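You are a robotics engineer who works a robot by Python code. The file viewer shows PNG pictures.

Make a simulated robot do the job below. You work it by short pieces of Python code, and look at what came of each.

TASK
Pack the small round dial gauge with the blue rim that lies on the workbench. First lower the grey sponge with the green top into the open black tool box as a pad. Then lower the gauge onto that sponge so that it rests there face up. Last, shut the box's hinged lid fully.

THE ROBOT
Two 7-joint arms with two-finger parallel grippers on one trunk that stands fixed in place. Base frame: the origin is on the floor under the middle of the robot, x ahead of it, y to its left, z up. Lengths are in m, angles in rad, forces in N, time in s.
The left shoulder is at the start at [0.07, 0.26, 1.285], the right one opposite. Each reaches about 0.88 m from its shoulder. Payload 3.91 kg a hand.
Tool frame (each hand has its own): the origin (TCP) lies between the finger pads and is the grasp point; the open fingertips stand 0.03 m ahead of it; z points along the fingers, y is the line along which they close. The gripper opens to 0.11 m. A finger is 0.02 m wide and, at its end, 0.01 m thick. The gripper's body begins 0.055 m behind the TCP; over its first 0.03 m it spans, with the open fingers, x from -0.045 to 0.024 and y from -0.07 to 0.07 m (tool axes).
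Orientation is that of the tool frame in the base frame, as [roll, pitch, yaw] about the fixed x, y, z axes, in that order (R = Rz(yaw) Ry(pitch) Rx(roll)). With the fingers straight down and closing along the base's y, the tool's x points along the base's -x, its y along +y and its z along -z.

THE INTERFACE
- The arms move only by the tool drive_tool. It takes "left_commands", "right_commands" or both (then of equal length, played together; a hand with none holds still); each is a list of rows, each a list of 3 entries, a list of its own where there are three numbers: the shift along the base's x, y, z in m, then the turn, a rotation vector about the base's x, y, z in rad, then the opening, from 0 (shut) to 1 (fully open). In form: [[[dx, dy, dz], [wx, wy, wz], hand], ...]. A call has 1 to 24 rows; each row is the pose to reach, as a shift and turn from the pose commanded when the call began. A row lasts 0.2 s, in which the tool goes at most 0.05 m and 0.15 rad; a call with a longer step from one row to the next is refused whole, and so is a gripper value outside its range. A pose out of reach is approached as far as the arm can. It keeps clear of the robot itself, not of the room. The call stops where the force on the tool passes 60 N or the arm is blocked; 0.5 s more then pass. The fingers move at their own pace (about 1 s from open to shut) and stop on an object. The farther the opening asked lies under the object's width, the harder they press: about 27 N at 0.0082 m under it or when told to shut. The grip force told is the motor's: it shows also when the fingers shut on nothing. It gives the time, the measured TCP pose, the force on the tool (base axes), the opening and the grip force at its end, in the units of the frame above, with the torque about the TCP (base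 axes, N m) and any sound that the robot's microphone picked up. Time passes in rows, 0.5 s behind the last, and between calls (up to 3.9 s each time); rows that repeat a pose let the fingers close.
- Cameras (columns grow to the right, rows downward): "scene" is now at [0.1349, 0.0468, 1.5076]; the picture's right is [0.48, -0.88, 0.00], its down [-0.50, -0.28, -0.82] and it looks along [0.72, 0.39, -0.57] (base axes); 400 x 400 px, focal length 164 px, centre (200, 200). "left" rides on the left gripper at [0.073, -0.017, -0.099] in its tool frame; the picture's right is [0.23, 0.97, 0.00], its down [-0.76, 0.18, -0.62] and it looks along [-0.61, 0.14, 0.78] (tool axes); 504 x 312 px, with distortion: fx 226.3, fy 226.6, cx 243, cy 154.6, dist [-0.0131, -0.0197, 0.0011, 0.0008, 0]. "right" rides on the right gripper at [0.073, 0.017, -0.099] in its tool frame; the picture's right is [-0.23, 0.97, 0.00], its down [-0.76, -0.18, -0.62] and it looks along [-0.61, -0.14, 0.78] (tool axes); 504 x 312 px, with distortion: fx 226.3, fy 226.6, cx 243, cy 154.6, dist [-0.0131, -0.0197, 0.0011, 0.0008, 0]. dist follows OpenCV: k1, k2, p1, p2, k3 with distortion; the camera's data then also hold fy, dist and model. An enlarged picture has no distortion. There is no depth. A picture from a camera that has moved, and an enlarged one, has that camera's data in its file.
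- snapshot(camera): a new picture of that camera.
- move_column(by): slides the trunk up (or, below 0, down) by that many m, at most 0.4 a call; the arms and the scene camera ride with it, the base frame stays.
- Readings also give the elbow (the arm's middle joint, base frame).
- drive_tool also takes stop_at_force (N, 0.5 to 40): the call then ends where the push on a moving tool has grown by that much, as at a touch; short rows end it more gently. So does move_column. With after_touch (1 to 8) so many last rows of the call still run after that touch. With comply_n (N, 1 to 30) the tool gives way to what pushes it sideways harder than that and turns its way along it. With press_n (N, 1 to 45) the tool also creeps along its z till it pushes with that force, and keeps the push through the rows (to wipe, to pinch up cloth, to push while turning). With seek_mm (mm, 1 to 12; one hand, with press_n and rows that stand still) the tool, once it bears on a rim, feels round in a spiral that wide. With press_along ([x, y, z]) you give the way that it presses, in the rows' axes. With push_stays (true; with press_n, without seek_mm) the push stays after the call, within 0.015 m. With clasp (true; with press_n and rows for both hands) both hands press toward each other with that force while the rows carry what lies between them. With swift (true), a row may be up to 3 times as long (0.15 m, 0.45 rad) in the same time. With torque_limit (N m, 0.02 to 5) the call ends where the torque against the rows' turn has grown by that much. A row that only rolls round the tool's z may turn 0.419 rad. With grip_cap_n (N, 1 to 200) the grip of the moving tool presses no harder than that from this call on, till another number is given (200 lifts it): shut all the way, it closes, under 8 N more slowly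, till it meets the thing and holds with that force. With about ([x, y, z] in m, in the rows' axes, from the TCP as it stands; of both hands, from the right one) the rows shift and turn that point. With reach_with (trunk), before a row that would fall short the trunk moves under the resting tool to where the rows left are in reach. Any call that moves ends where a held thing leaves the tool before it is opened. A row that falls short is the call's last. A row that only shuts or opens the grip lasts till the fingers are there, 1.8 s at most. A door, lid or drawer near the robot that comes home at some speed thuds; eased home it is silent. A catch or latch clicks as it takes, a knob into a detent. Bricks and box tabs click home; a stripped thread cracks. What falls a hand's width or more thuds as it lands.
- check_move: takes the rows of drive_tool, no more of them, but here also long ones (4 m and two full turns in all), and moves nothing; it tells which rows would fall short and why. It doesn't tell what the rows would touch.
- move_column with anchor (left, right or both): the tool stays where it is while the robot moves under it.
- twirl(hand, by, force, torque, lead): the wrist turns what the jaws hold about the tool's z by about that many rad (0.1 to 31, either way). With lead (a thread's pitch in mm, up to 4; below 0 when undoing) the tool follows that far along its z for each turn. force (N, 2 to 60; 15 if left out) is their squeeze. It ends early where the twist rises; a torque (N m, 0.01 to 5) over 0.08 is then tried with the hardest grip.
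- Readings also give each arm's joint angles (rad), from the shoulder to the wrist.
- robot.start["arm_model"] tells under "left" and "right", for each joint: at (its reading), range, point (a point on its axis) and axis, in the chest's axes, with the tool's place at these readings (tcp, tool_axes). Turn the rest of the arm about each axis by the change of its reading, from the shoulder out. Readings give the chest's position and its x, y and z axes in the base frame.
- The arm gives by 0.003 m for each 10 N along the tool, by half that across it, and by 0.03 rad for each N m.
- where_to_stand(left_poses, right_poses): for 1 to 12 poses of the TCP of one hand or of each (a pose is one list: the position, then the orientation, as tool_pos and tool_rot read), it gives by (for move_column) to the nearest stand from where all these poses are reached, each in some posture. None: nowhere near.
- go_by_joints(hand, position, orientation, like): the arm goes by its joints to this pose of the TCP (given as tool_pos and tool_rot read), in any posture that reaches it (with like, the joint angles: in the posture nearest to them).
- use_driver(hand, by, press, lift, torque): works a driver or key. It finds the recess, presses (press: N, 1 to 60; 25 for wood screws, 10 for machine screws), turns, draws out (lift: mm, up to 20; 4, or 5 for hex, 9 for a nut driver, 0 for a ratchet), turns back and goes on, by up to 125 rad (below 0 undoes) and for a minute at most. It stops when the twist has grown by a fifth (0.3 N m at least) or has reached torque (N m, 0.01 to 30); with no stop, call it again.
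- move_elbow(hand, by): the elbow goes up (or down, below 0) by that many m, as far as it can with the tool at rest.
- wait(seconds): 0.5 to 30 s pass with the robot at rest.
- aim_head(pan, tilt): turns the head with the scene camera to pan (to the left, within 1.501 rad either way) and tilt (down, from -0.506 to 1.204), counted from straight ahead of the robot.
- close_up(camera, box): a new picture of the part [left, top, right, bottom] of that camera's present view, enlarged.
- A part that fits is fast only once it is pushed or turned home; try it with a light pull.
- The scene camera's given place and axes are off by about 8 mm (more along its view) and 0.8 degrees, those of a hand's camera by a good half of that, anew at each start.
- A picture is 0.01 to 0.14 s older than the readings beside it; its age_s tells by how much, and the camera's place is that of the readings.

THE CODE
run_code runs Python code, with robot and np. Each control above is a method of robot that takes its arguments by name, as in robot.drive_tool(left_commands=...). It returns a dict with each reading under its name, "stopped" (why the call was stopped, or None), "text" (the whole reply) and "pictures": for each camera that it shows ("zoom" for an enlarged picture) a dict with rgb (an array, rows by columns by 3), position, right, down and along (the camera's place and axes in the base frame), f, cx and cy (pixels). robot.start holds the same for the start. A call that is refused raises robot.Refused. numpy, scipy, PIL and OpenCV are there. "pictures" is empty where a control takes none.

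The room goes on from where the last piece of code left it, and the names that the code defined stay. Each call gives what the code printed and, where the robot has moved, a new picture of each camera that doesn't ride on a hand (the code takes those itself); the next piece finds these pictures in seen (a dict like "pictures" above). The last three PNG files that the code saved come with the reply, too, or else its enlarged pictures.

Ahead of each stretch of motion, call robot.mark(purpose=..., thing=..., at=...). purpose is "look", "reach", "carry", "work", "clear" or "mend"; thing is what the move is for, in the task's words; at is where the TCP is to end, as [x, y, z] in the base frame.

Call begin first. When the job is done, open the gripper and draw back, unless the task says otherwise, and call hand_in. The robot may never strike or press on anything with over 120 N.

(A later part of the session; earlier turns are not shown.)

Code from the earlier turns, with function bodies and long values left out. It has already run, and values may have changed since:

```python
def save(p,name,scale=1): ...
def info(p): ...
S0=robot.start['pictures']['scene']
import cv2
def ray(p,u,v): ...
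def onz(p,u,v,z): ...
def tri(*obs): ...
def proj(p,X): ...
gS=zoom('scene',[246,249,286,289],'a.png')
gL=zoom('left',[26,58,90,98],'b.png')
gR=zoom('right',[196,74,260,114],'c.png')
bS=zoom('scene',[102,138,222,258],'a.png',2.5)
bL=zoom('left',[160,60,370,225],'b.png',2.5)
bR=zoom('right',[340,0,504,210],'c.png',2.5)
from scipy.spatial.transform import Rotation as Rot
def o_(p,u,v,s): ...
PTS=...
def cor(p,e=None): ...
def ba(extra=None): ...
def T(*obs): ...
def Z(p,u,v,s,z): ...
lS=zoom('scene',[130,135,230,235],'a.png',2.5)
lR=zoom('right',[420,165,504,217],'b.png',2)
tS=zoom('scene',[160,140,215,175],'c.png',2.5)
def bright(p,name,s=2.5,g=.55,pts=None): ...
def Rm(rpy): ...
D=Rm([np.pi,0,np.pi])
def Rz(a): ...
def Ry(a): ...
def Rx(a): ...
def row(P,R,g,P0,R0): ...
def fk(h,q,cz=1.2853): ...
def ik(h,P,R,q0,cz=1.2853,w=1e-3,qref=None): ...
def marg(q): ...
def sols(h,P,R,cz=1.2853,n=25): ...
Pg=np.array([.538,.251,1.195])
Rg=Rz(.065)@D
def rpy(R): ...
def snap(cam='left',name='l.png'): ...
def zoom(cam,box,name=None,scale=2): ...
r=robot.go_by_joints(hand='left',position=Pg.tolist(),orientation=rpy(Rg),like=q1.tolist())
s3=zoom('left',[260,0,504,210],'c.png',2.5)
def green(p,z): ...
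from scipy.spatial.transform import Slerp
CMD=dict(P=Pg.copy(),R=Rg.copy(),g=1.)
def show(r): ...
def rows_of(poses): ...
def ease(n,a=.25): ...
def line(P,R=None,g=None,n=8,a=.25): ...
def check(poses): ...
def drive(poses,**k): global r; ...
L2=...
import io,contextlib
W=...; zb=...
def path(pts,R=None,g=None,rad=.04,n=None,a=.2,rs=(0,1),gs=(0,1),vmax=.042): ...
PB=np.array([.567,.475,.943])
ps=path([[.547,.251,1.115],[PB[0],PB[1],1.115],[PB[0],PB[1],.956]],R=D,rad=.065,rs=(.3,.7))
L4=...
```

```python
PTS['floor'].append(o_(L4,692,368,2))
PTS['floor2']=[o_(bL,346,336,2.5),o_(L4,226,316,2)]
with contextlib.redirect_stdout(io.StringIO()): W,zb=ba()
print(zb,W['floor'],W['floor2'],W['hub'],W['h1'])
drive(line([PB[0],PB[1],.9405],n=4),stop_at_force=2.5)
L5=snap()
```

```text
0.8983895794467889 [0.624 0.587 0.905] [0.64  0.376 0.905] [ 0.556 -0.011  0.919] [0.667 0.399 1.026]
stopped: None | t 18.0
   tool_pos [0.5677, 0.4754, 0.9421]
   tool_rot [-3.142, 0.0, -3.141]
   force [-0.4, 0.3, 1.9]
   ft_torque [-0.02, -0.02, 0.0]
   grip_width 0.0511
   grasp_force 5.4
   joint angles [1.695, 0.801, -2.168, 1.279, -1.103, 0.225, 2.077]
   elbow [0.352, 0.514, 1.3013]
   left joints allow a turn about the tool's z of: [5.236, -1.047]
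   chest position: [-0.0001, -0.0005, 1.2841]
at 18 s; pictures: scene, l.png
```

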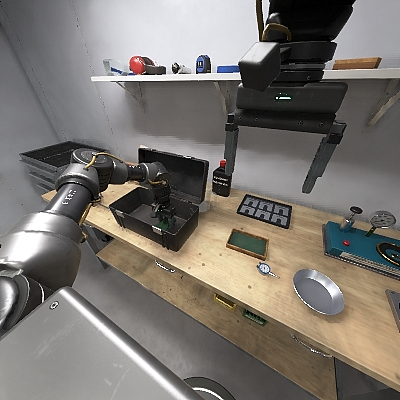

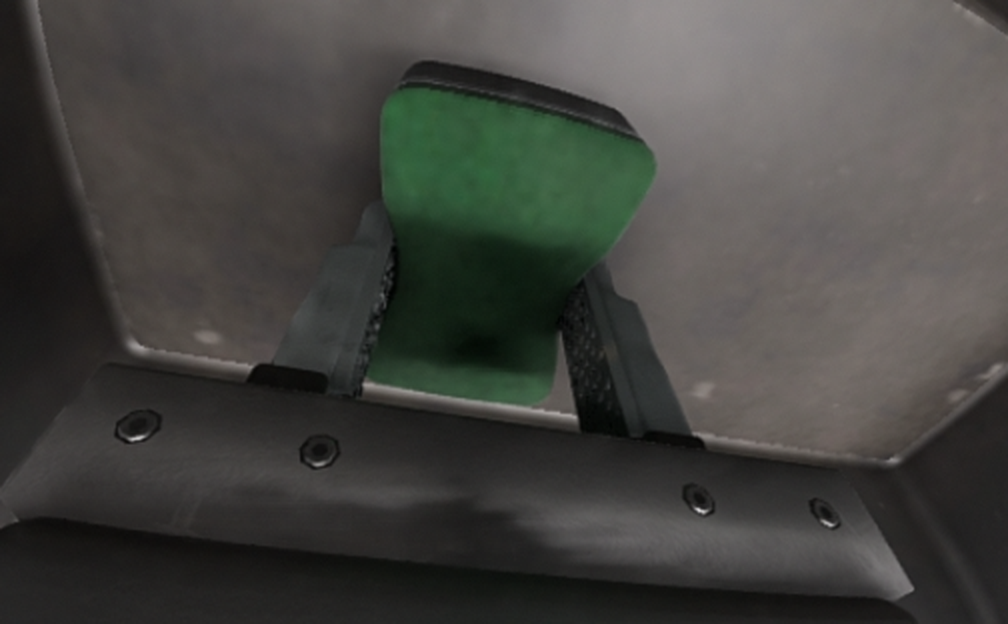

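```python
robot.mark(purpose='clear',thing='grey sponge with the green top',at=[PB[0],PB[1],1.10])
drive([(CMD['P'],CMD['R'],.74)])
L6=snap();print(green(L6,.934))
kn=T(o_(gS,213,343,2),o_(gL,768,376,2),o_(gR,718,288,2))[0]
ax=W['tip']-kn;print(kn,W['tip'],W['hub'],np.arctan2(ax[1],ax[0]))
yawG=float(np.arctan2(ax[1],ax[0]));RG=Rz(yawG)@D
ps=path([[PB[0]-.01,PB[1],1.105],[.555,-.011,1.105],[.555,-.011,1.01]],R=RG,g=.64,rad=[.06,.2],rs=(.25,.97),gs=(.4,.7),n=20)
print(np.array([p[0] for p in ps]))
check(ps)
q=np.array(r['left_joint angles'])
for P,R,g in ps:
    q,e=ik('left',P,R,q);pts=fk('left',q)[2]
    tipsR=[np.array([.383,y,1.375]) for y in(-.007,.122)]
    seg=np.vstack([np.linspace(pts[i],pts[i+1],15) for i in range(1,6)])
    print(q,round(e,4),pts[3],round(min(np.linalg.norm(seg-t,axis=1).min() for t in tipsR),3))
```

```text
stopped: None | t 18.7
   tool_pos [0.5675, 0.476, 0.9408]
   tool_rot [-3.142, 0.0, -3.139]
   force [0.5, 0.1, 0.1]
   ft_torque [0.02, 0.01, 0.02]
   grip_width 0.0813
   grasp_force 0.0
   joint angles [1.693, 0.801, -2.168, 1.278, -1.101, 0.223, 2.075]
   elbow [0.352, 0.514, 1.3013]
   left_mean force: [0.02, -0.35, 0.61]
   left joints allow a turn about the tool's z of: [5.236, -1.047]
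   chest position: [0.0002, -0.0002, 1.2841]
((569.1478271484375, 474.4939880371094), (66.02293395996094, 96.68234252929688), 89.73306274414062)
[0.56  0.018 0.906] [ 0.548 -0.067  0.908] [ 0.556 -0.011  0.919] -1.7052244976231172
[[ 0.567  0.475  0.946]
 [ 0.566  0.475  0.962]
 [ 0.564  0.475  0.988]
 [ 0.562  0.475  1.025]
 [ 0.559  0.473  1.066]
 [ 0.557  0.448  1.099]
 [ 0.557  0.407  1.105]
 [ 0.557  0.365  1.105]
 [ 0.556  0.322  1.105]
 [ 0.556  0.28   1.105]
 [ 0.556  0.238  1.105]
 [ 0.556  0.196  1.105]
 [ 0.556  0.154  1.104]
 [ 0.556  0.112  1.101]
 [ 0.555  0.071  1.093]
 [ 0.555  0.032  1.077]
 [ 0.555  0.003  1.054]
 [ 0.555 -0.008  1.031]
 [ 0.555 -0.011  1.015]
 [ 0.555 -0.011  1.01 ]]
every row is in reach
[ 1.705  0.807 -2.169  1.293 -1.108  0.222  2.082] 0.0 [0.351 0.515 1.306] 0.329
[ 1.743  0.814 -2.176  1.316 -1.132  0.231  2.088] 0.0 [0.348 0.518 1.316] 0.329
[ 1.752  0.843 -2.07   1.328 -1.246  0.203  2.059] 0.0 [0.341 0.524 1.32 ] 0.333
[ 1.843  0.849 -2.093  1.362 -1.298  0.24   2.07 ] 0.0 [0.335 0.526 1.343] 0.334
[ 1.911  0.855 -2.051  1.377 -1.399  0.259  2.062] 0.0 [0.329 0.527 1.362] 0.334
[ 1.966  0.831 -2.02   1.433 -1.459  0.281  2.011] 0.0 [0.331 0.521 1.379] 0.331
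[ 1.974  0.784 -1.998  1.516 -1.453  0.289  2.022] 0.0 [0.341 0.507 1.387] 0.312
[ 1.956  0.729 -1.956  1.577 -1.448  0.284  2.026] 0.0 [0.355 0.491 1.388] 0.277
[ 1.922  0.667 -1.888  1.613 -1.465  0.27   2.014] 0.0 [0.371 0.471 1.385] 0.245
[ 1.908  0.592 -1.858  1.634 -1.458  0.272  1.996] 0.0 [0.386 0.446 1.386] 0.214
[ 1.886  0.511 -1.817  1.633 -1.465  0.268  1.963] 0.0 [0.401 0.419 1.385] 0.188
[ 1.873  0.422 -1.793  1.615 -1.463  0.271  1.919] 0.0 [0.414 0.387 1.385] 0.166
[ 1.859  0.328 -1.771  1.576 -1.464  0.272  1.859] 0.0 [0.426 0.353 1.384] 0.147
[ 1.845  0.23  -1.759  1.519 -1.461  0.273  1.784] 0.0 [0.434 0.317 1.381] 0.131
[ 1.825  0.129 -1.756  1.443 -1.453  0.27   1.694] 0.0 [0.439 0.278 1.375] 0.116
[ 1.794  0.028 -1.761  1.351 -1.44   0.258  1.586] 0.0 [0.442 0.24  1.364] 0.103
[ 1.751 -0.049 -1.778  1.268 -1.418  0.236  1.466] 0.0 [0.443 0.211 1.347] 0.097
[ 1.717 -0.084 -1.812  1.229 -1.38   0.222  1.348] 0.0 [0.443 0.198 1.333] 0.098
[ 1.701 -0.096 -1.848  1.221 -1.341  0.221  1.237] 0.0 [0.443 0.194 1.326] 0.099
[ 1.697 -0.099 -1.863  1.22  -1.326  0.222  1.193] 0.0 [0.443 0.193 1.324] 0.099
at 19 s; pictures: scene, l.png
```

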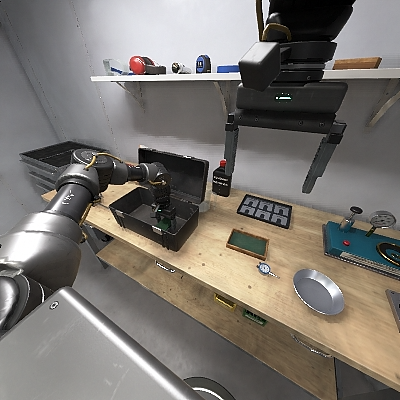

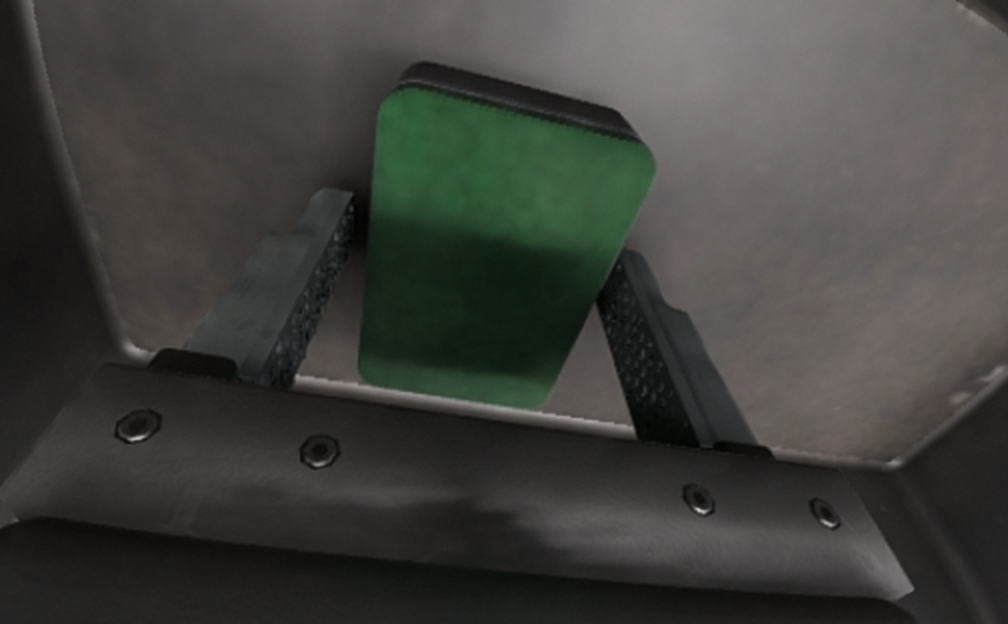

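```python
robot.mark(purpose='reach',thing='dial gauge with the blue rim',at=[.556,-.011,.932])
drive(ps);L7=snap()
u,v=proj(cor(L7),W['hub']);print(u,v)
g7=zoom('left',[u-80,max(0,v-60),u+80,max(0,v-60)+100],'z.png')
```

```text
stopped: None | t 23.1
   tool_pos [0.555, -0.012, 1.0099]
   tool_rot [-3.139, -0.002, 1.44]
   force [-0.1, 0.2, 0.2]
   ft_torque [0.02, -0.02, 0.01]
   grip_width 0.0704
   grasp_force 0.1
   joint angles [1.824, -0.143, -2.115, 1.292, -1.072, 0.396, 1.333]
   elbow [0.4313, 0.1808, 1.3635]
   left joints allow a turn about the tool's z of: [0.0, -1.745]
   chest position: [0.0005, -0.0005, 1.2841]
245.78913077259844 81.60505886776943
at 23 s; pictures: scene, l.png, z.png
```

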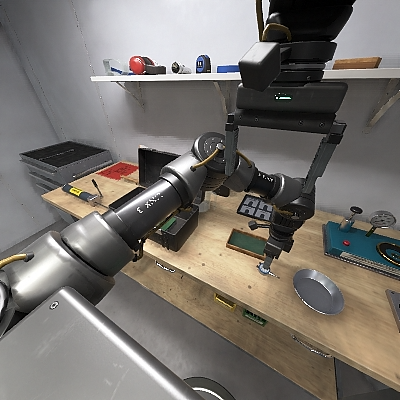

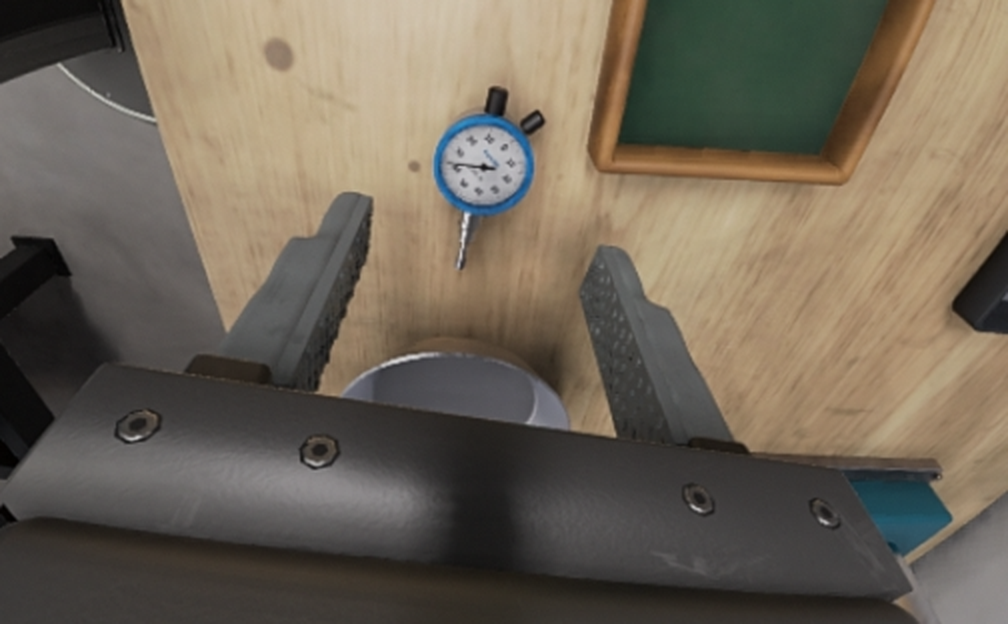

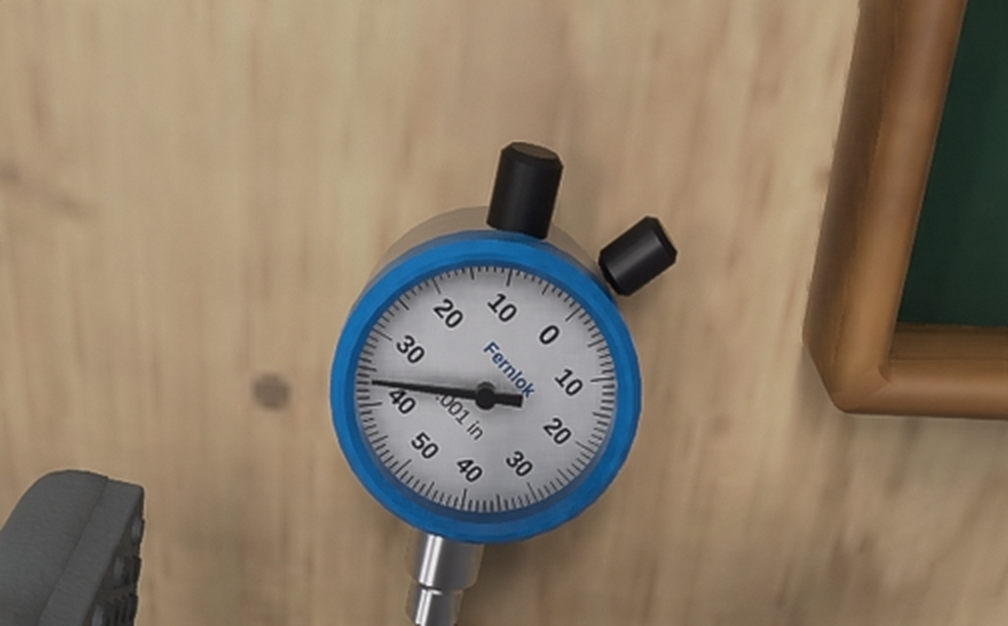

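```python
PTS['hub'].append(o_(g7,485,396,2));PTS['k2*'].append(o_(g7,270,391,2));PTS['k5*'].append(o_(L7,278,54,2));PTS['tip'].append(o_(L7,460,262,2))
W,zb=ba()
def blue(p,z):
    a=p['rgb'].astype(int);m=((a[...,2]>a[...,0]+45)).astype(np.uint8)
    c=max(cv2.findContours(m,cv2.RETR_EXTERNAL,cv2.CHAIN_APPROX_NONE)[0],key=cv2.contourArea)[:,0]
    q=cor(p);P=np.array([onz(q,u,v,z)[:2] for u,v in c])
    return cv2.fitEllipse((P*1000).astype(np.float32))
print(blue(g7,W['hub'][2]),Z(g7,485,396,2,W['hub'][2]))
print('tray',Z(g7,840,410,2,zb+.023),Z(g7,805,340,2,zb),Z(g7,858,5,2,zb+.01),'knob',Z(g7,676,258,2,zb+.014),Z(g7,622,294,2,zb+.014))
```

```text
scene [ 0.001  0.006 -0.017 -0.021  0.005  0.012]
left [ 0.001 -0.001  0.    -0.004  0.     0.004]
right [ 0.001  0.001 -0.003 -0.002  0.006  0.002]
zb 0.8997144956938496 0.0027798953998559787 cost 16.20757306123345 141
k1* [0.543 0.168 0.9  ] [np.float64(0.1), np.float64(0.4), np.float64(0.2), np.float64(0.5), np.float64(0.6)]
k2* [ 0.521 -0.021  0.9  ] [np.float64(0.4), np.float64(0.3), np.float64(0.6), np.float64(0.1)]
k3* [0.456 0.563 0.9  ] [np.float64(0.1), np.float64(0.2), np.float64(0.1)]
k4* [0.467 0.212 0.9  ] [np.float64(0.3), np.float64(0.1), np.float64(0.4)]
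k5* [0.466 0.022 0.9  ] [np.float64(0.9), np.float64(0.3), np.float64(0.6), np.float64(0.7)]
hub [ 0.553 -0.011  0.919] [np.float64(0.8), np.float64(0.6), np.float64(0.6), np.float64(0.3), np.float64(0.3)]
tip [ 0.546 -0.066  0.909] [np.float64(0.4), np.float64(0.2), np.float64(0.4), np.float64(0.2)]
floor [0.622 0.587 0.905] [np.float64(0.5), np.float64(0.3), np.float64(0.2), np.float64(0.2), np.float64(0.0)]
lid1 [0.729 0.636 1.058] [np.float64(0.4), np.float64(0.1), np.float64(0.2)]
lid2 [0.727 0.534 1.049] [np.float64(0.2), np.float64(0.2), np.float64(0.3)]
lid3 [0.724 0.514 1.048] [np.float64(0.4), np.float64(0.4), np.float64(0.3)]
h1 [0.664 0.4   1.026] [np.float64(0.3), np.float64(0.6), np.float64(0.3), np.float64(0.1)]
h2 [0.663 0.439 1.027] [np.float64(0.1), np.float64(0.8), np.float64(0.8)]
h3 [0.667 0.623 1.025] [np.float64(0.6), np.float64(0.3), np.float64(0.7), np.float64(0.3)]
h4 [0.666 0.665 1.025] [np.float64(0.7), np.float64(0.3), np.float64(0.7), np.float64(0.3)]
floor2 [0.638 0.376 0.905] [np.float64(0.3), np.float64(0.2)]
((553.21826171875, -11.106135368347168), (42.609718322753906, 43.518550872802734), 179.1392822265625) [ 0.553 -0.011  0.919]
tray [ 0.602 -0.007  0.923] [ 0.601 -0.005  0.9  ] [0.595 0.039 0.91 ] knob [0.577 0.008 0.914] [0.571 0.003 0.914]
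at 23 s; pictures: none, as the robot has not moved
```

```python
PG=np.array([.5531,-.0116,.9345])
robot.mark(purpose='reach',thing='dial gauge with the blue rim',at=PG.tolist())
ps=line(PG,g=.53,n=5,a=.35)
if check(ps):
    drive(ps);L8=snap(name='a.png')
    print(blue(L8,.919))
    c=np.array(blue(L8,.919)[0])/1000
    if not r['stopped'] and abs(r['left_force'][2])<2 and np.linalg.norm(c-np.array(r['left_tool_pos'][:2]))<.004:
        drive([(CMD['P'],CMD['R'],.28)],grip_cap_n=15);L9=snap(name='b.png')
    zoom('scene',[235,235,295,295],'c.png')
```

```text
every row is in reach
stopped: None | t 24.4
   tool_pos [0.5546, -0.0124, 0.935]
   tool_rot [-3.137, 0.003, 1.437]
   force [0.3, 0.2, 0.5]
   ft_torque [0.01, -0.05, 0.03]
   grip_width 0.0584
   grasp_force 0.0
   joint angles [1.674, -0.173, -2.173, 1.199, -1.018, 0.314, 1.295]
   elbow [0.4346, 0.1701, 1.3043]
   left joints allow a turn about the tool's z of: [1.047, -1.92]
   chest position: [0.0003, -0.0003, 1.2841]
((554.4625244140625, -11.67259407043457), (40.253173828125, 41.47274398803711), 9.165472984313965)
stopped: None | t 25.6
   tool_pos [0.5546, -0.0126, 0.9351]
   tool_rot [-3.14, 0.0, 1.437]
   force [-0.1, 1.0, 0.3]
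   ft_torque [0.02, -0.04, -0.01]
   grip_width 0.041
   grasp_force 13.1
   joint angles [1.676, -0.171, -2.171, 1.204, -1.018, 0.307, 1.297]
   elbow [0.4372, 0.1699, 1.3058]
   left_mean force: [0.08, 0.01, 0.12]
   left joints allow a turn about the tool's z of: [1.047, -1.92]
   chest position: [0.0002, -0.0005, 1.2841]
at 26 s; pictures: scene, a.png, b.png, c.png
```

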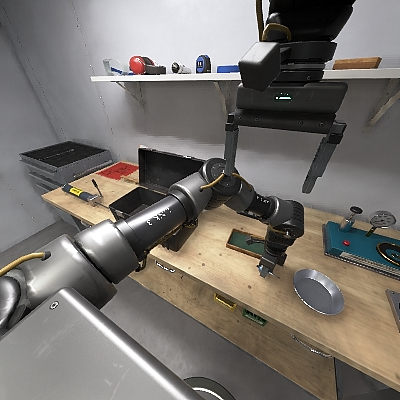

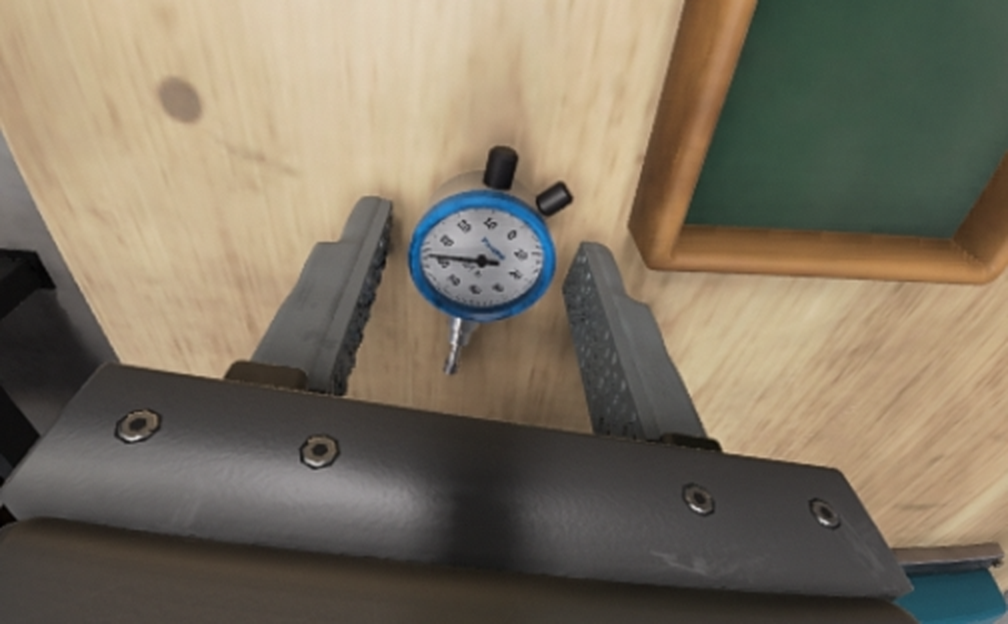

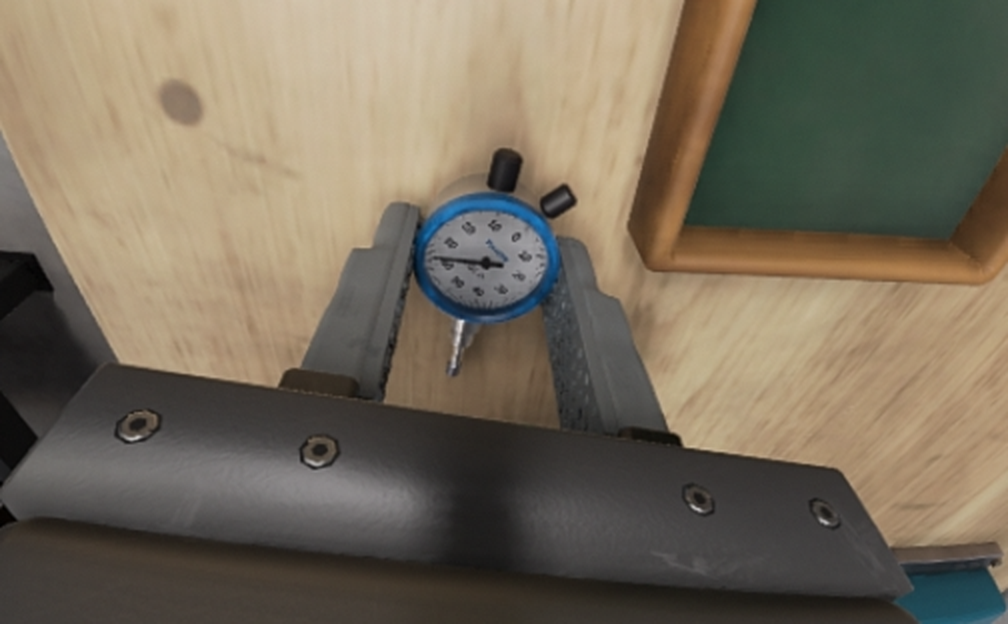

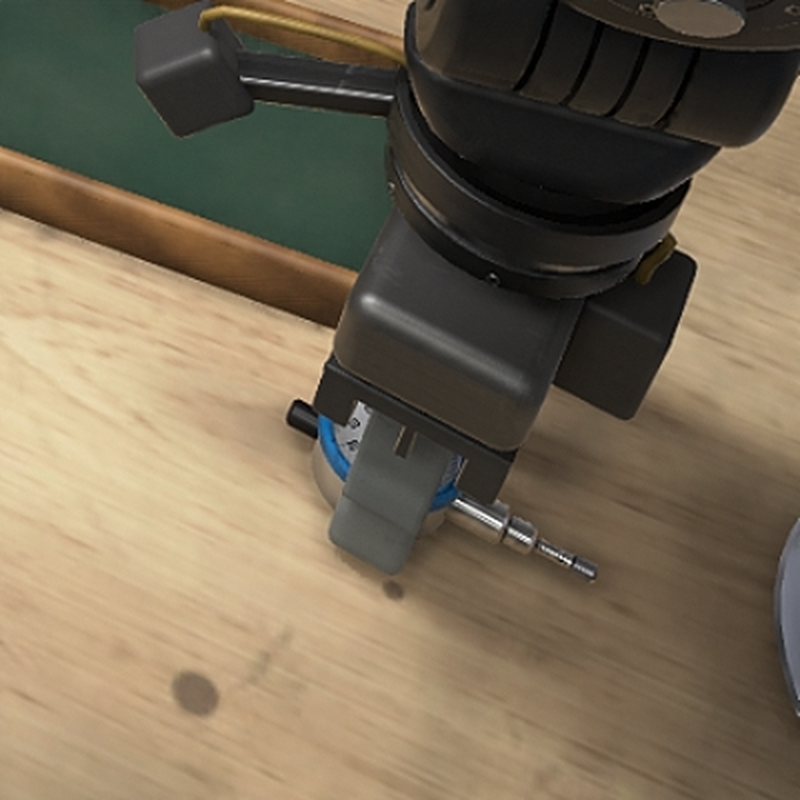

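```python
print(green(L6,.934))
PP=np.array([.564,.475,.970])
ps=path([[.555,-.011,1.105],[PP[0],PP[1],1.105],[PP[0],PP[1],.988]],R=D,rad=[.14,.06],rs=(.12,.8),n=22)
print(np.array([p[0] for p in ps]))
if check(ps):
    robot.mark(purpose='carry',thing='dial gauge with the blue rim',at=PP.tolist())
    drive(ps);L10=snap();z10=zoom('scene',[130,180,200,250],'z.png')
    print(green(L10,.934),blue(L10,r['left_tool_pos'][2]-.016))
```

```text
((567.2017211914062, 475.0349426269531), (66.47238159179688, 97.3533706665039), 89.70745086669922)
[[ 0.553 -0.012  0.939]
 [ 0.553 -0.012  0.952]
 [ 0.554 -0.011  0.975]
 [ 0.554 -0.008  1.006]
 [ 0.555  0.005  1.044]
 [ 0.555  0.029  1.075]
 [ 0.556  0.063  1.095]
 [ 0.557  0.102  1.103]
 [ 0.558  0.141  1.105]
 [ 0.559  0.181  1.105]
 [ 0.559  0.22   1.105]
 [ 0.56   0.26   1.105]
 [ 0.561  0.299  1.105]
 [ 0.561  0.339  1.105]
 [ 0.562  0.379  1.105]
 [ 0.563  0.418  1.105]
 [ 0.564  0.456  1.094]
 [ 0.564  0.474  1.06 ]
 [ 0.564  0.475  1.028]
 [ 0.564  0.475  1.006]
 [ 0.564  0.475  0.992]
 [ 0.564  0.475  0.988]]
every row is in reach
stopped: None | t 30.5
   tool_pos [0.5653, 0.4756, 0.9873]
   tool_rot [-3.14, 0.002, 3.138]
   force [0.3, 0.3, -1.4]
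   ft_torque [-0.03, -0.01, -0.01]
   grip_width 0.0409
   grasp_force 15.9
   joint angles [1.808, 0.82, -2.192, 1.346, -1.166, 0.255, 2.094]
   elbow [0.3425, 0.5192, 1.3324]
   left joints allow a turn about the tool's z of: [5.236, -1.047]
   chest position: [0.0002, -0.0004, 1.2844]
((542.6651000976562, 474.71917724609375), (65.6313705444336, 48.71693801879883), 89.11573028564453) ((566.6878051757812, 476.0406188964844), (42.35723876953125, 49.85824203491211), 108.78007507324219)
at 31 s; pictures: scene, l.png, z.png
```

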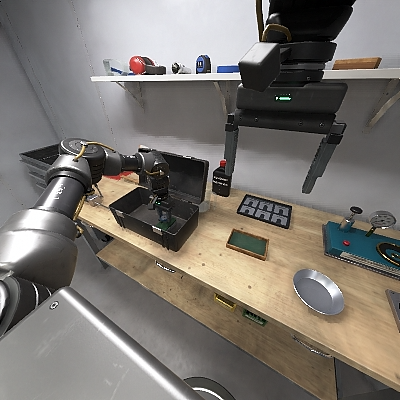

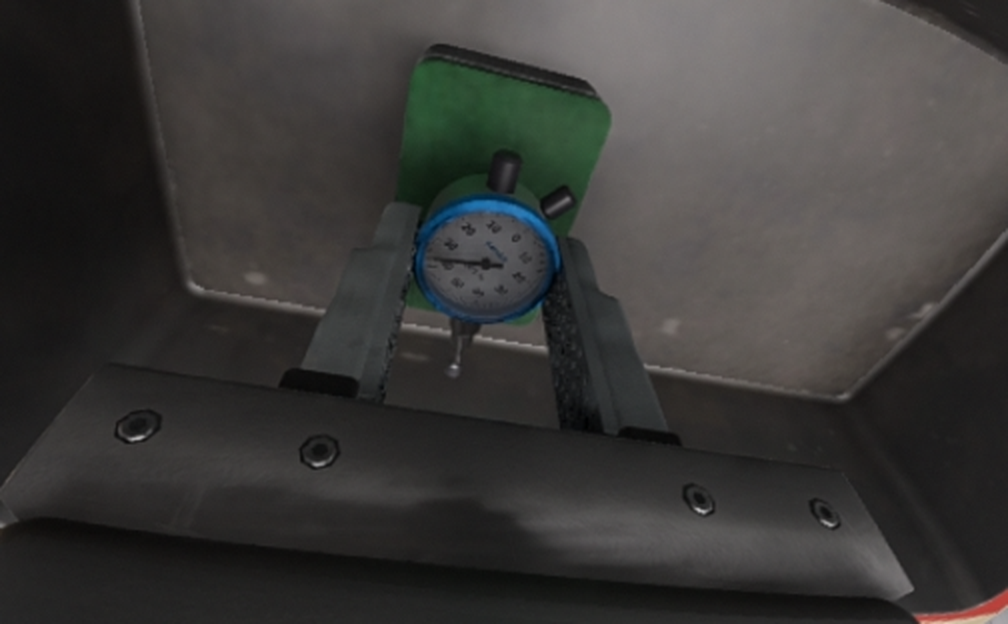

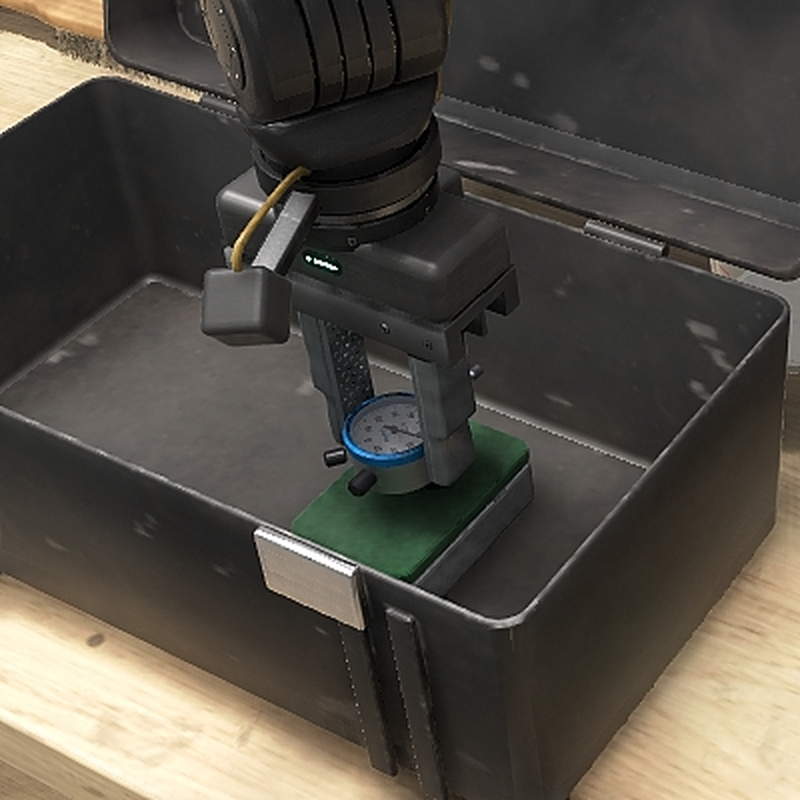

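```python
drive(line([PP[0],PP[1],.9665],n=5),stop_at_force=2.5)
L11=snap();z11=zoom('scene',[145,195,195,245],'z.png')
```

```text
stopped: stopped in row 5 (left hand): the force on the tool changed by as much as was asked; the commanded pose now lies on the row's line, as far along as the tool got | t 32.2
   tool_pos [0.5644, 0.4768, 0.9703]
   tool_rot [-3.14, 0.002, 3.138]
   force [-0.5, -0.3, -0.6]
   ft_torque [0.0, 0.05, 0.0]
   grip_width 0.0409
   grasp_force 16.7
   joint angles [1.77, 0.819, -2.185, 1.33, -1.14, 0.241, 2.089]
   elbow [0.3446, 0.5205, 1.3199]
   left joints allow a turn about the tool's z of: [5.236, -1.047]
   chest position: [0.0003, -0.0002, 1.2844]
   stopped in row 5 (left hand): the force on the tool changed by as much as was asked; the commanded pose now lies on the row's line, as far along as the tool got
at 32 s; pictures: scene, l.png, z.png
```

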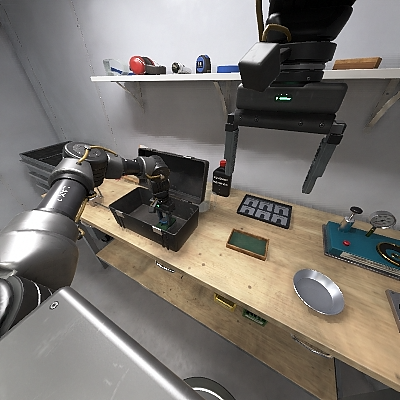

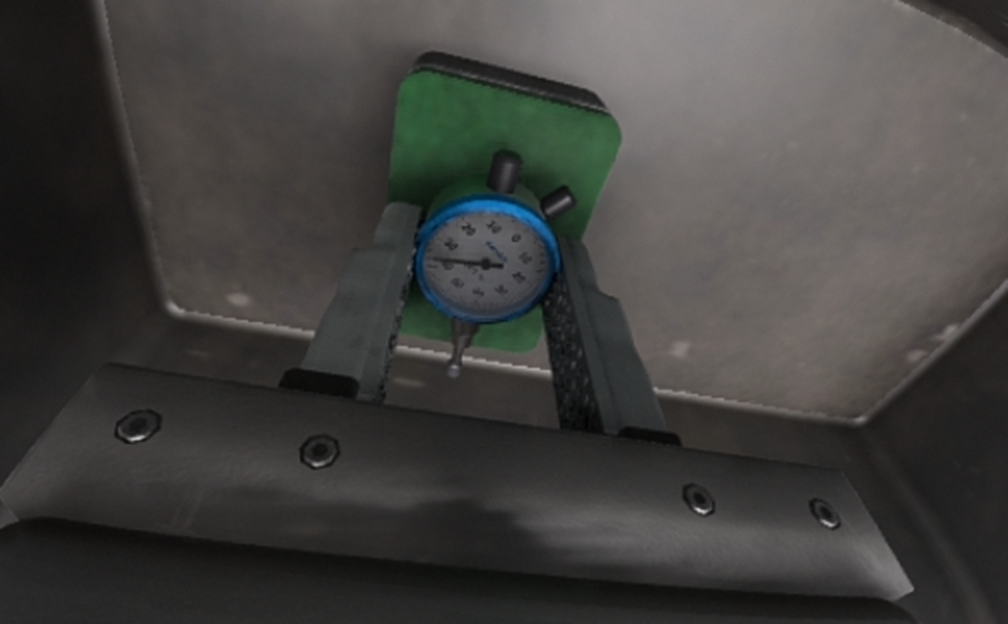

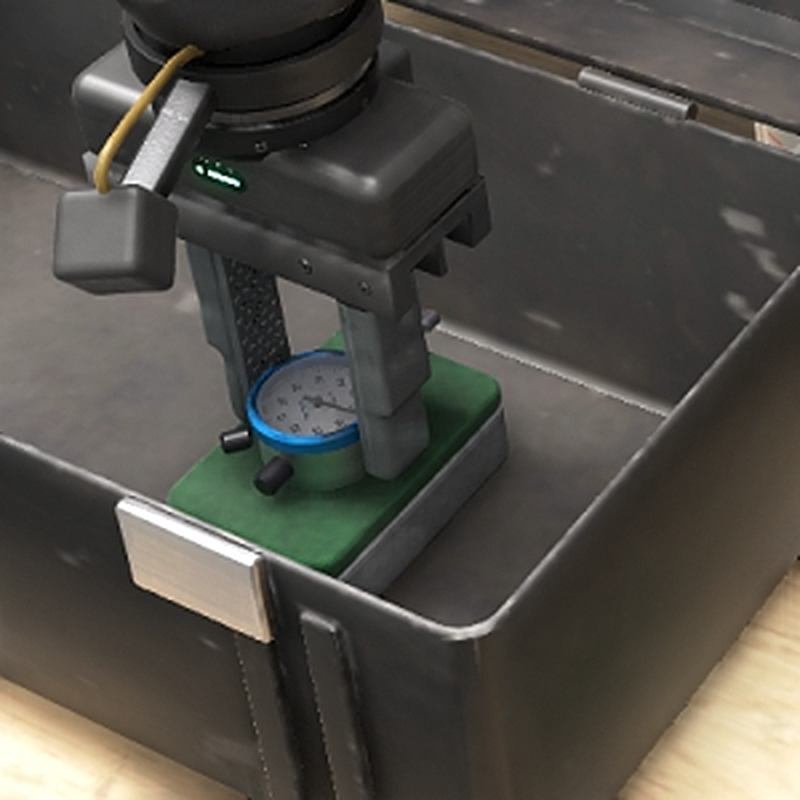

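```python
robot.mark(purpose='clear',thing='dial gauge with the blue rim',at=[PP[0],PP[1],1.10])
drive([(CMD['P'],CMD['R'],.6)])
L12=snap();z12=zoom('scene',[145,195,195,245],'z.png')
print('rim FR',T(o_(bS,608,806,2.5),o_(bL,270,142,2.5),o_(bR,634,204,2.5),o_(s3,490,117,2.5)))
print('rim FL',T(o_(bS,55,567,2.5),o_(bL,1050,305,2.5)))
print('lid latch R',T(o_(tS,566,517,2.5),o_(lR,426,367,2)),T(o_(tS,431,487,2.5),o_(lR,663,338,2)))
print('lid lip R',T(o_(tS,274,437,2.5),o_(lR,955,325,2)))
print('latch',T(o_(bS,493,766,2.5),o_(bL,408,158,2.5),o_(s3,672,160,2.5)),T(o_(bS,112,604,2.5),o_(bL,948,272,2.5),o_(s3,1250,385,2.5)))
def Y(p,u,v,s,y):
    p,u,v=o_(p,u,v,s);o,d=ray(cor(p),u,v);return (o+d*(y-o[1])/d[1]).round(4)
for uv in [(754,300),(710,672),(792,290),(742,650)]: print(uv,Y(lS,*uv,2.5,.3335))
for uv in [(535,120),(900,255),(1080,331)]: print(Z(s3,*uv,2.5,1.022))
print('shelf',[ (lambda o,d:(o+d*(x-o[0])/d[0]))(*ray(cor(S0),200,80)) for x in(.8,.9,1.)],'bench back',Z(lS,810,478,2.5,.9))
```

```text
stopped: None | t 33.0
   tool_pos [0.5643, 0.4756, 0.9707]
   tool_rot [-3.14, 0.002, 3.138]
   force [0.7, 0.5, 0.4]
   ft_torque [0.03, -0.02, -0.01]
   grip_width 0.0661
   grasp_force 0.1
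   joint angles [1.768, 0.82, -2.185, 1.333, -1.14, 0.239, 2.091]
   elbow [0.3466, 0.521, 1.3232]
   left_mean force: [-0.01, -0.11, -0.07]
   left joints allow a turn about the tool's z of: [5.236, -1.047]
   chest position: [0.0002, -0.0003, 1.2844]
rim FR (array([0.46 , 0.336, 1.024]), [0.0007, 0.0016, 0.0015, 0.0004])
rim FL (array([0.463, 0.729, 1.021]), [0.0003, 0.0003])
lid latch R (array([0.714, 0.403, 1.233]), [0.0006, 0.0006]) (array([0.716, 0.442, 1.233]), [0.0004, 0.0004])
lid lip R (array([0.728, 0.498, 1.231]), [0.0008, 0.0008])
latch (array([0.454, 0.398, 1.025]), [0.0001, 0.0007, 0.0006]) (array([0.453, 0.667, 1.024]), [0.0006, 0.0011, 0.0005])
(754, 300) [0.718 0.334 1.214]
(710, 672) [0.676 0.334 1.04 ]
(792, 290) [0.757 0.334 1.203]
(742, 650) [0.71  0.334 1.03 ]
[0.456 0.351 1.022]
[0.455 0.497 1.022]
[0.456 0.585 1.022]
shelf [array([0.8  , 0.401, 1.512]), array([0.9  , 0.455, 1.512]), array([1.   , 0.508, 1.512])] bench back [1.086 0.467 0.9  ]
at 33 s; pictures: scene, l.png, z.png
```

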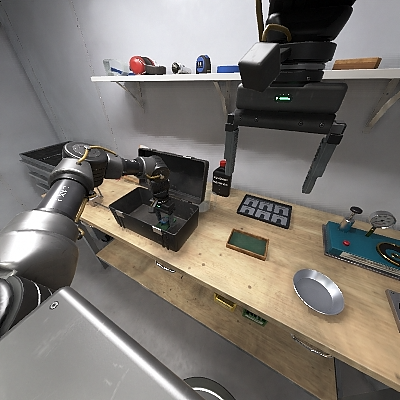

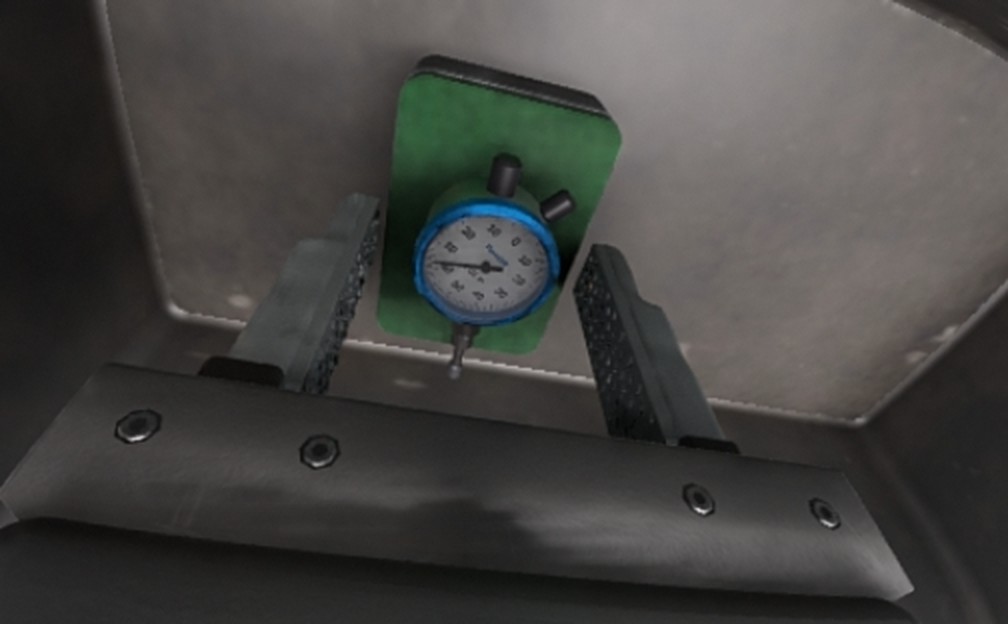

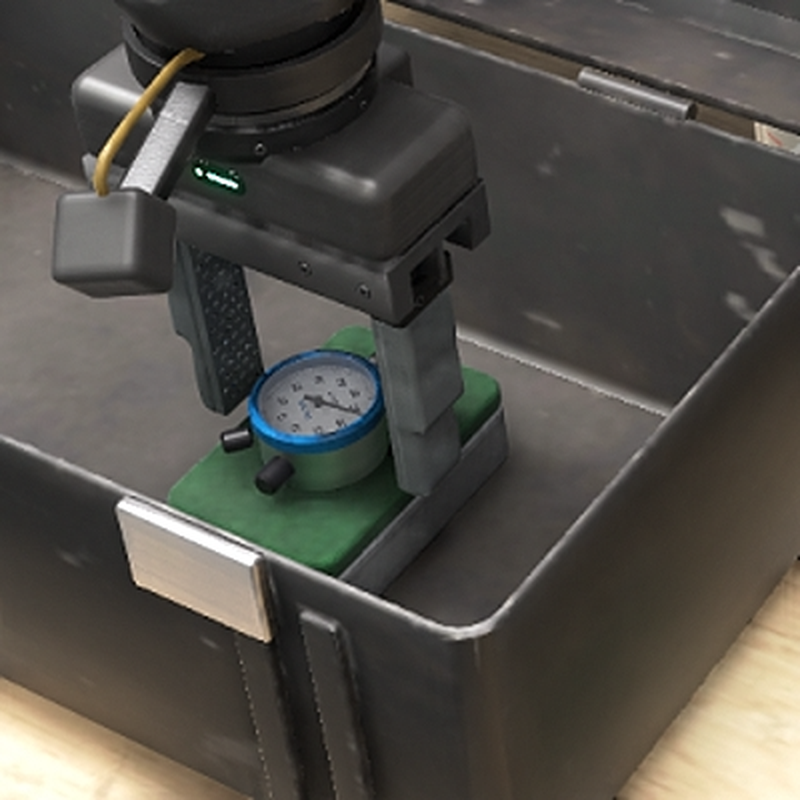

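```python
qn=np.array(r['left_joint angles'])
H=np.array([.665,1.0255])
def lidpt(th,a,b): return H+a*np.array([-np.cos(th),np.sin(th)])+b*np.array([np.sin(th),np.cos(th)])
def Rf(phi,psi=0): return Ry(-phi)@Rx(psi)@Rz(-np.pi/2)@D
print(Rf(.5,.2))
dg=np.pi/180
for cz in(1.2853,1.36,1.425):
  for y in(.533,.47):
    for psi in(0,15,30):
      out=[]
      for phi in(10,15,20,25,30,35,40):
        R=Rf(phi*dg,psi*dg);c=lidpt(104*dg,.197,.058)
        P=np.array([c[0],y,c[1]])-R[:,1]*.022-R[:,2]*.012
        q,e=ik('left',P,R,np.array([2.1,.6,-2.3,.9,-1.1,.4,.5]),cz)
        out.append(f'{phi}:{e:.3f}/{marg(q):.2f}')
      print(cz,y,psi,out,q)
```

```text
[[-0.095  0.878  0.47 ]
 [ 0.98   0.     0.199]
 [ 0.174  0.479 -0.86 ]]
1.2853 0.533 0 ['10:0.053/0.00', '15:0.035/0.00', '20:0.017/0.00', '25:0.000/0.00', '30:0.000/0.21', '35:0.000/0.39', '40:0.000/0.34'] [ 2.044  0.78  -2.229  1.001 -0.773  0.258  0.387]
1.2853 0.533 15 ['10:0.042/0.00', '15:0.024/0.00', '20:0.007/0.00', '25:0.000/0.14', '30:0.000/0.24', '35:0.000/0.24', '40:0.000/0.26'] [ 2.08   0.7   -2.309  1.105 -0.858 -0.013  0.545]
1.2853 0.533 30 ['10:0.033/0.00', '15:0.018/0.00', '20:0.002/0.00', '25:0.000/0.19', '30:0.000/0.23', '35:0.000/0.15', '40:0.000/0.17'] [ 2.063  0.562 -2.394  1.101 -0.984 -0.192  0.718]
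1.2853 0.47 0 ['10:0.037/0.00', '15:0.018/0.00', '20:0.000/0.00', '25:0.000/0.18', '30:0.000/0.31', '35:0.000/0.38', '40:0.000/0.37'] [ 2.065  0.751 -2.197  1.171 -0.802  0.131  0.523]
1.2853 0.47 15 ['10:0.030/0.00', '15:0.012/0.00', '20:0.000/0.06', '25:0.000/0.24', '30:0.000/0.26', '35:0.000/0.27', '40:0.000/0.29'] [ 2.09   0.636 -2.276  1.223 -0.92  -0.092  0.687]
1.2853 0.47 30 ['10:0.026/0.00', '15:0.010/0.00', '20:0.000/0.00', '25:0.000/0.12', '30:0.000/0.21', '35:0.000/0.18', '40:0.000/0.20'] [ 2.068  0.475 -2.363  1.178 -1.071 -0.222  0.86 ]
1.36 0.533 0 ['10:0.039/0.00', '15:0.021/0.00', '20:0.004/0.00', '25:0.000/0.15', '30:0.000/0.26', '35:0.000/0.32', '40:0.000/0.34'] [ 1.915  0.817 -2.223  1.055 -0.645  0.175  0.412]
1.36 0.533 15 ['10:0.029/0.00', '15:0.012/0.00', '20:0.000/0.00', '25:0.000/0.22', '30:0.000/0.25', '35:0.000/0.24', '40:0.000/0.25'] [ 1.955  0.728 -2.311  1.148 -0.746 -0.104  0.575]
1.36 0.533 30 ['10:0.023/0.00', '15:0.008/0.00', '20:0.000/0.00', '25:0.000/0.10', '30:0.000/0.24', '35:0.000/0.16', '40:0.000/0.17'] [ 1.939  0.581 -2.394  1.128 -0.898 -0.283  0.765]
1.36 0.47 0 ['10:0.023/0.00', '15:0.004/0.00', '20:0.000/0.16', '25:0.000/0.25', '30:0.000/0.34', '35:0.000/0.35', '40:0.000/0.36'] [ 1.938  0.78  -2.204  1.215 -0.678  0.042  0.537]
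1.36 0.47 15 ['10:0.017/0.00', '15:0.000/0.00', '20:0.000/0.21', '25:0.000/0.25', '30:0.000/0.26', '35:0.000/0.27', '40:0.000/0.28'] [ 1.967  0.66  -2.286  1.26  -0.816 -0.19   0.714]
1.36 0.47 30 ['10:0.016/0.00', '15:0.000/0.00', '20:0.000/0.08', '25:0.000/0.14', '30:0.000/0.23', '35:0.000/0.21', '40:0.000/0.20'] [ 1.944  0.49  -2.366  1.201 -0.995 -0.319  0.909]
1.425 0.533 0 ['10:0.032/0.00', '15:0.015/0.00', '20:0.000/0.00', '25:0.000/0.24', '30:0.000/0.23', '35:0.000/0.34', '40:0.000/0.35'] [ 1.784  0.819 -2.219  1.044 -0.528  0.131  0.421]
1.425 0.533 15 ['10:0.023/0.00', '15:0.007/0.00', '20:0.000/0.09', '25:0.000/0.22', '30:0.000/0.25', '35:0.000/0.24', '40:0.000/0.25'] [ 1.83   0.728 -2.316  1.133 -0.639 -0.158  0.587]
1.425 0.533 30 ['10:0.020/0.00', '15:0.005/0.00', '20:0.000/0.08', '25:0.000/0.11', '30:0.000/0.14', '35:0.000/0.16', '40:0.000/0.17'] [ 1.816  0.576 -2.397  1.1   -0.812 -0.338  0.786]
1.425 0.47 0 ['10:0.015/0.00', '15:0.000/0.00', '20:0.000/0.19', '25:0.000/0.23', '30:0.000/0.34', '35:0.000/0.35', '40:0.000/0.35'] [ 1.812  0.781 -2.212  1.203 -0.563 -0.01   0.533]
1.425 0.47 15 ['10:0.011/0.00', '15:0.000/0.04', '20:0.000/0.23', '25:0.000/0.26', '30:0.000/0.26', '35:0.000/0.27', '40:0.000/0.27'] [ 1.845  0.659 -2.296  1.245 -0.714 -0.254  0.718]
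1.425 0.47 30 ['10:0.013/0.00', '15:0.000/0.00', '20:0.000/0.22', '25:0.000/0.15', '30:0.000/0.17', '35:0.000/0.19', '40:0.000/0.19'] [ 1.823  0.485 -2.371  1.171 -0.918 -0.383  0.928]
at 33 s; pictures: none, as the robot has not moved
```

```python
YL=.517
TH0=104*dg
def axes(phi): return np.array([np.cos(phi),np.sin(phi)]),np.array([np.sin(phi),-np.cos(phi)])
LID=[(.005,0),(.209,0),(.209,.008),(.215,.008),(.215,.015),(.209,.015),(.209,.043),(.197,.043),(.197,.058),(.017,.058),(.017,.043),(.005,.043)]
def gpts(w):
    p=[(x,s*(w/2+t),z) for x in(-.01,.01) for s in(-1,1) for t in(0,.012) for z in np.linspace(-.055,.03,8)]
    p+=[(x,y,z) for x in(-.045,.024) for y in np.linspace(-.07,.07,5) for z in(-.055,-.11)]
    p+=[(x,y,z) for x in(.06,.11) for y in(-.04,0) for z in(-.085,-.13)]
    return np.array(p)
def clear(P,R,g,th):
    poly=np.array([lidpt(th,*c) for c in LID],np.float32)*1000
    X=P+gpts(g*.11)@R.T
    return min(-cv2.pointPolygonTest(poly,(float(x[0]*1000),float(x[2]*1000)),True) for x in X)
phi0=27*dg
ps=path([[.562,.478,1.10],[.615,.51,1.266],[.706,YL,1.264]],R=Rf(phi0),g=.74,rad=[.06,.07],rs=(.19,.88),gs=(.25,.5),n=17)
q=qn
for P,R,g in ps:
    q,e=ik('left',P,R,q);print(P,round(clear(P,R,g,TH0)),q,round(e,4))
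check(ps)
```

```text
[0.564 0.477 0.974] 57 [ 1.776  0.824 -2.183  1.334 -1.149  0.241  2.086] 0.0
[0.564 0.477 0.987] 58 [ 1.791  0.832 -2.158  1.34  -1.187  0.239  2.078] 0.0
[0.564 0.477 1.007] 63 [ 1.818  0.843 -2.122  1.347 -1.247  0.24   2.066] 0.0
[0.563 0.477 1.035] 66 [ 1.854  0.866 -2.061  1.388 -1.322  0.196  1.974] 0.0
[0.563 0.478 1.063] 68 [ 1.893  0.887 -2.01   1.432 -1.383  0.153  1.859] 0.0
[0.566 0.48  1.09 ] 69 [ 1.934  0.901 -1.971  1.458 -1.432  0.124  1.736] 0.0
[0.57  0.483 1.117] 69 [ 1.987  0.906 -1.961  1.468 -1.458  0.112  1.604] 0.0
[0.576 0.487 1.144] 68 [ 2.06   0.9   -2.001  1.465 -1.449  0.125  1.466] 0.0
[0.584 0.492 1.17 ] 62 [ 2.105  0.896 -1.998  1.437 -1.457  0.126  1.307] 0.0
[0.593 0.497 1.196] 56 [ 2.152  0.889 -2.004  1.401 -1.456  0.137  1.142] 0.0
[0.603 0.502 1.221] 50 [ 2.176  0.878 -1.982  1.339 -1.465  0.141  0.96 ] 0.0
[0.62  0.507 1.243] 37 [ 2.191  0.847 -1.983  1.242 -1.448  0.164  0.764] 0.0
[0.643 0.511 1.258] 26 [ 2.187  0.798 -2.     1.11  -1.406  0.205  0.558] 0.0
[0.669 0.514 1.264] 23 [ 2.162  0.737 -2.03   0.955 -1.347  0.269  0.352] 0.0
[0.69  0.516 1.264] 27 [ 2.141  0.691 -2.079  0.847 -1.278  0.348  0.188] 0.0
[0.702 0.517 1.264] 32 [ 2.117  0.633 -2.12   0.732 -1.263  0.411  0.147] 0.0
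[0.706 0.517 1.264] 29 [ 2.108  0.611 -2.14   0.69  -1.256  0.439  0.134] 0.0
every row is in reach
at 33 s; pictures: scene
```

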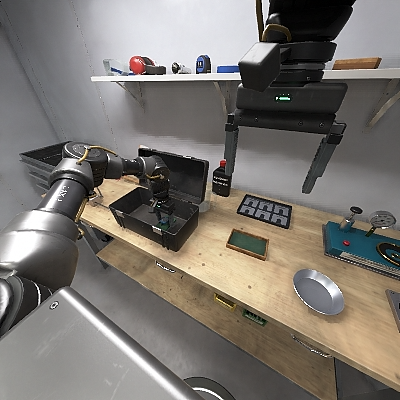

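```python
robot.mark(purpose='reach',thing="the box's hinged lid",at=[.737,YL,1.20])
drive(ps);L13=snap();z13=zoom('scene',[120,120,230,230],'z.png')
bright(L13,'l.png',s=2,g=.6,pts=[np.insert(lidpt(TH0,*c),1,y) for c in LID[1:9] for y in(.5,.42)])
```

```text
stopped: None | t 36.9
   tool_pos [0.7058, 0.5153, 1.2649]
   tool_rot [2.669, 0.001, 1.578]
   force [0.1, 0.2, 0.4]
   ft_torque [-0.02, -0.01, -0.02]
   grip_width 0.0803
   grasp_force 0.1
   joint angles [2.145, 0.609, -2.241, 0.754, -1.187, 0.492, 0.22]
   elbow [0.3559, 0.4584, 1.4442]
   left joints allow a turn about the tool's z of: [3.491, -3.142]
   chest position: [0.0001, -0.0002, 1.2844]
at 37 s; pictures: scene, z.png, l.png
```

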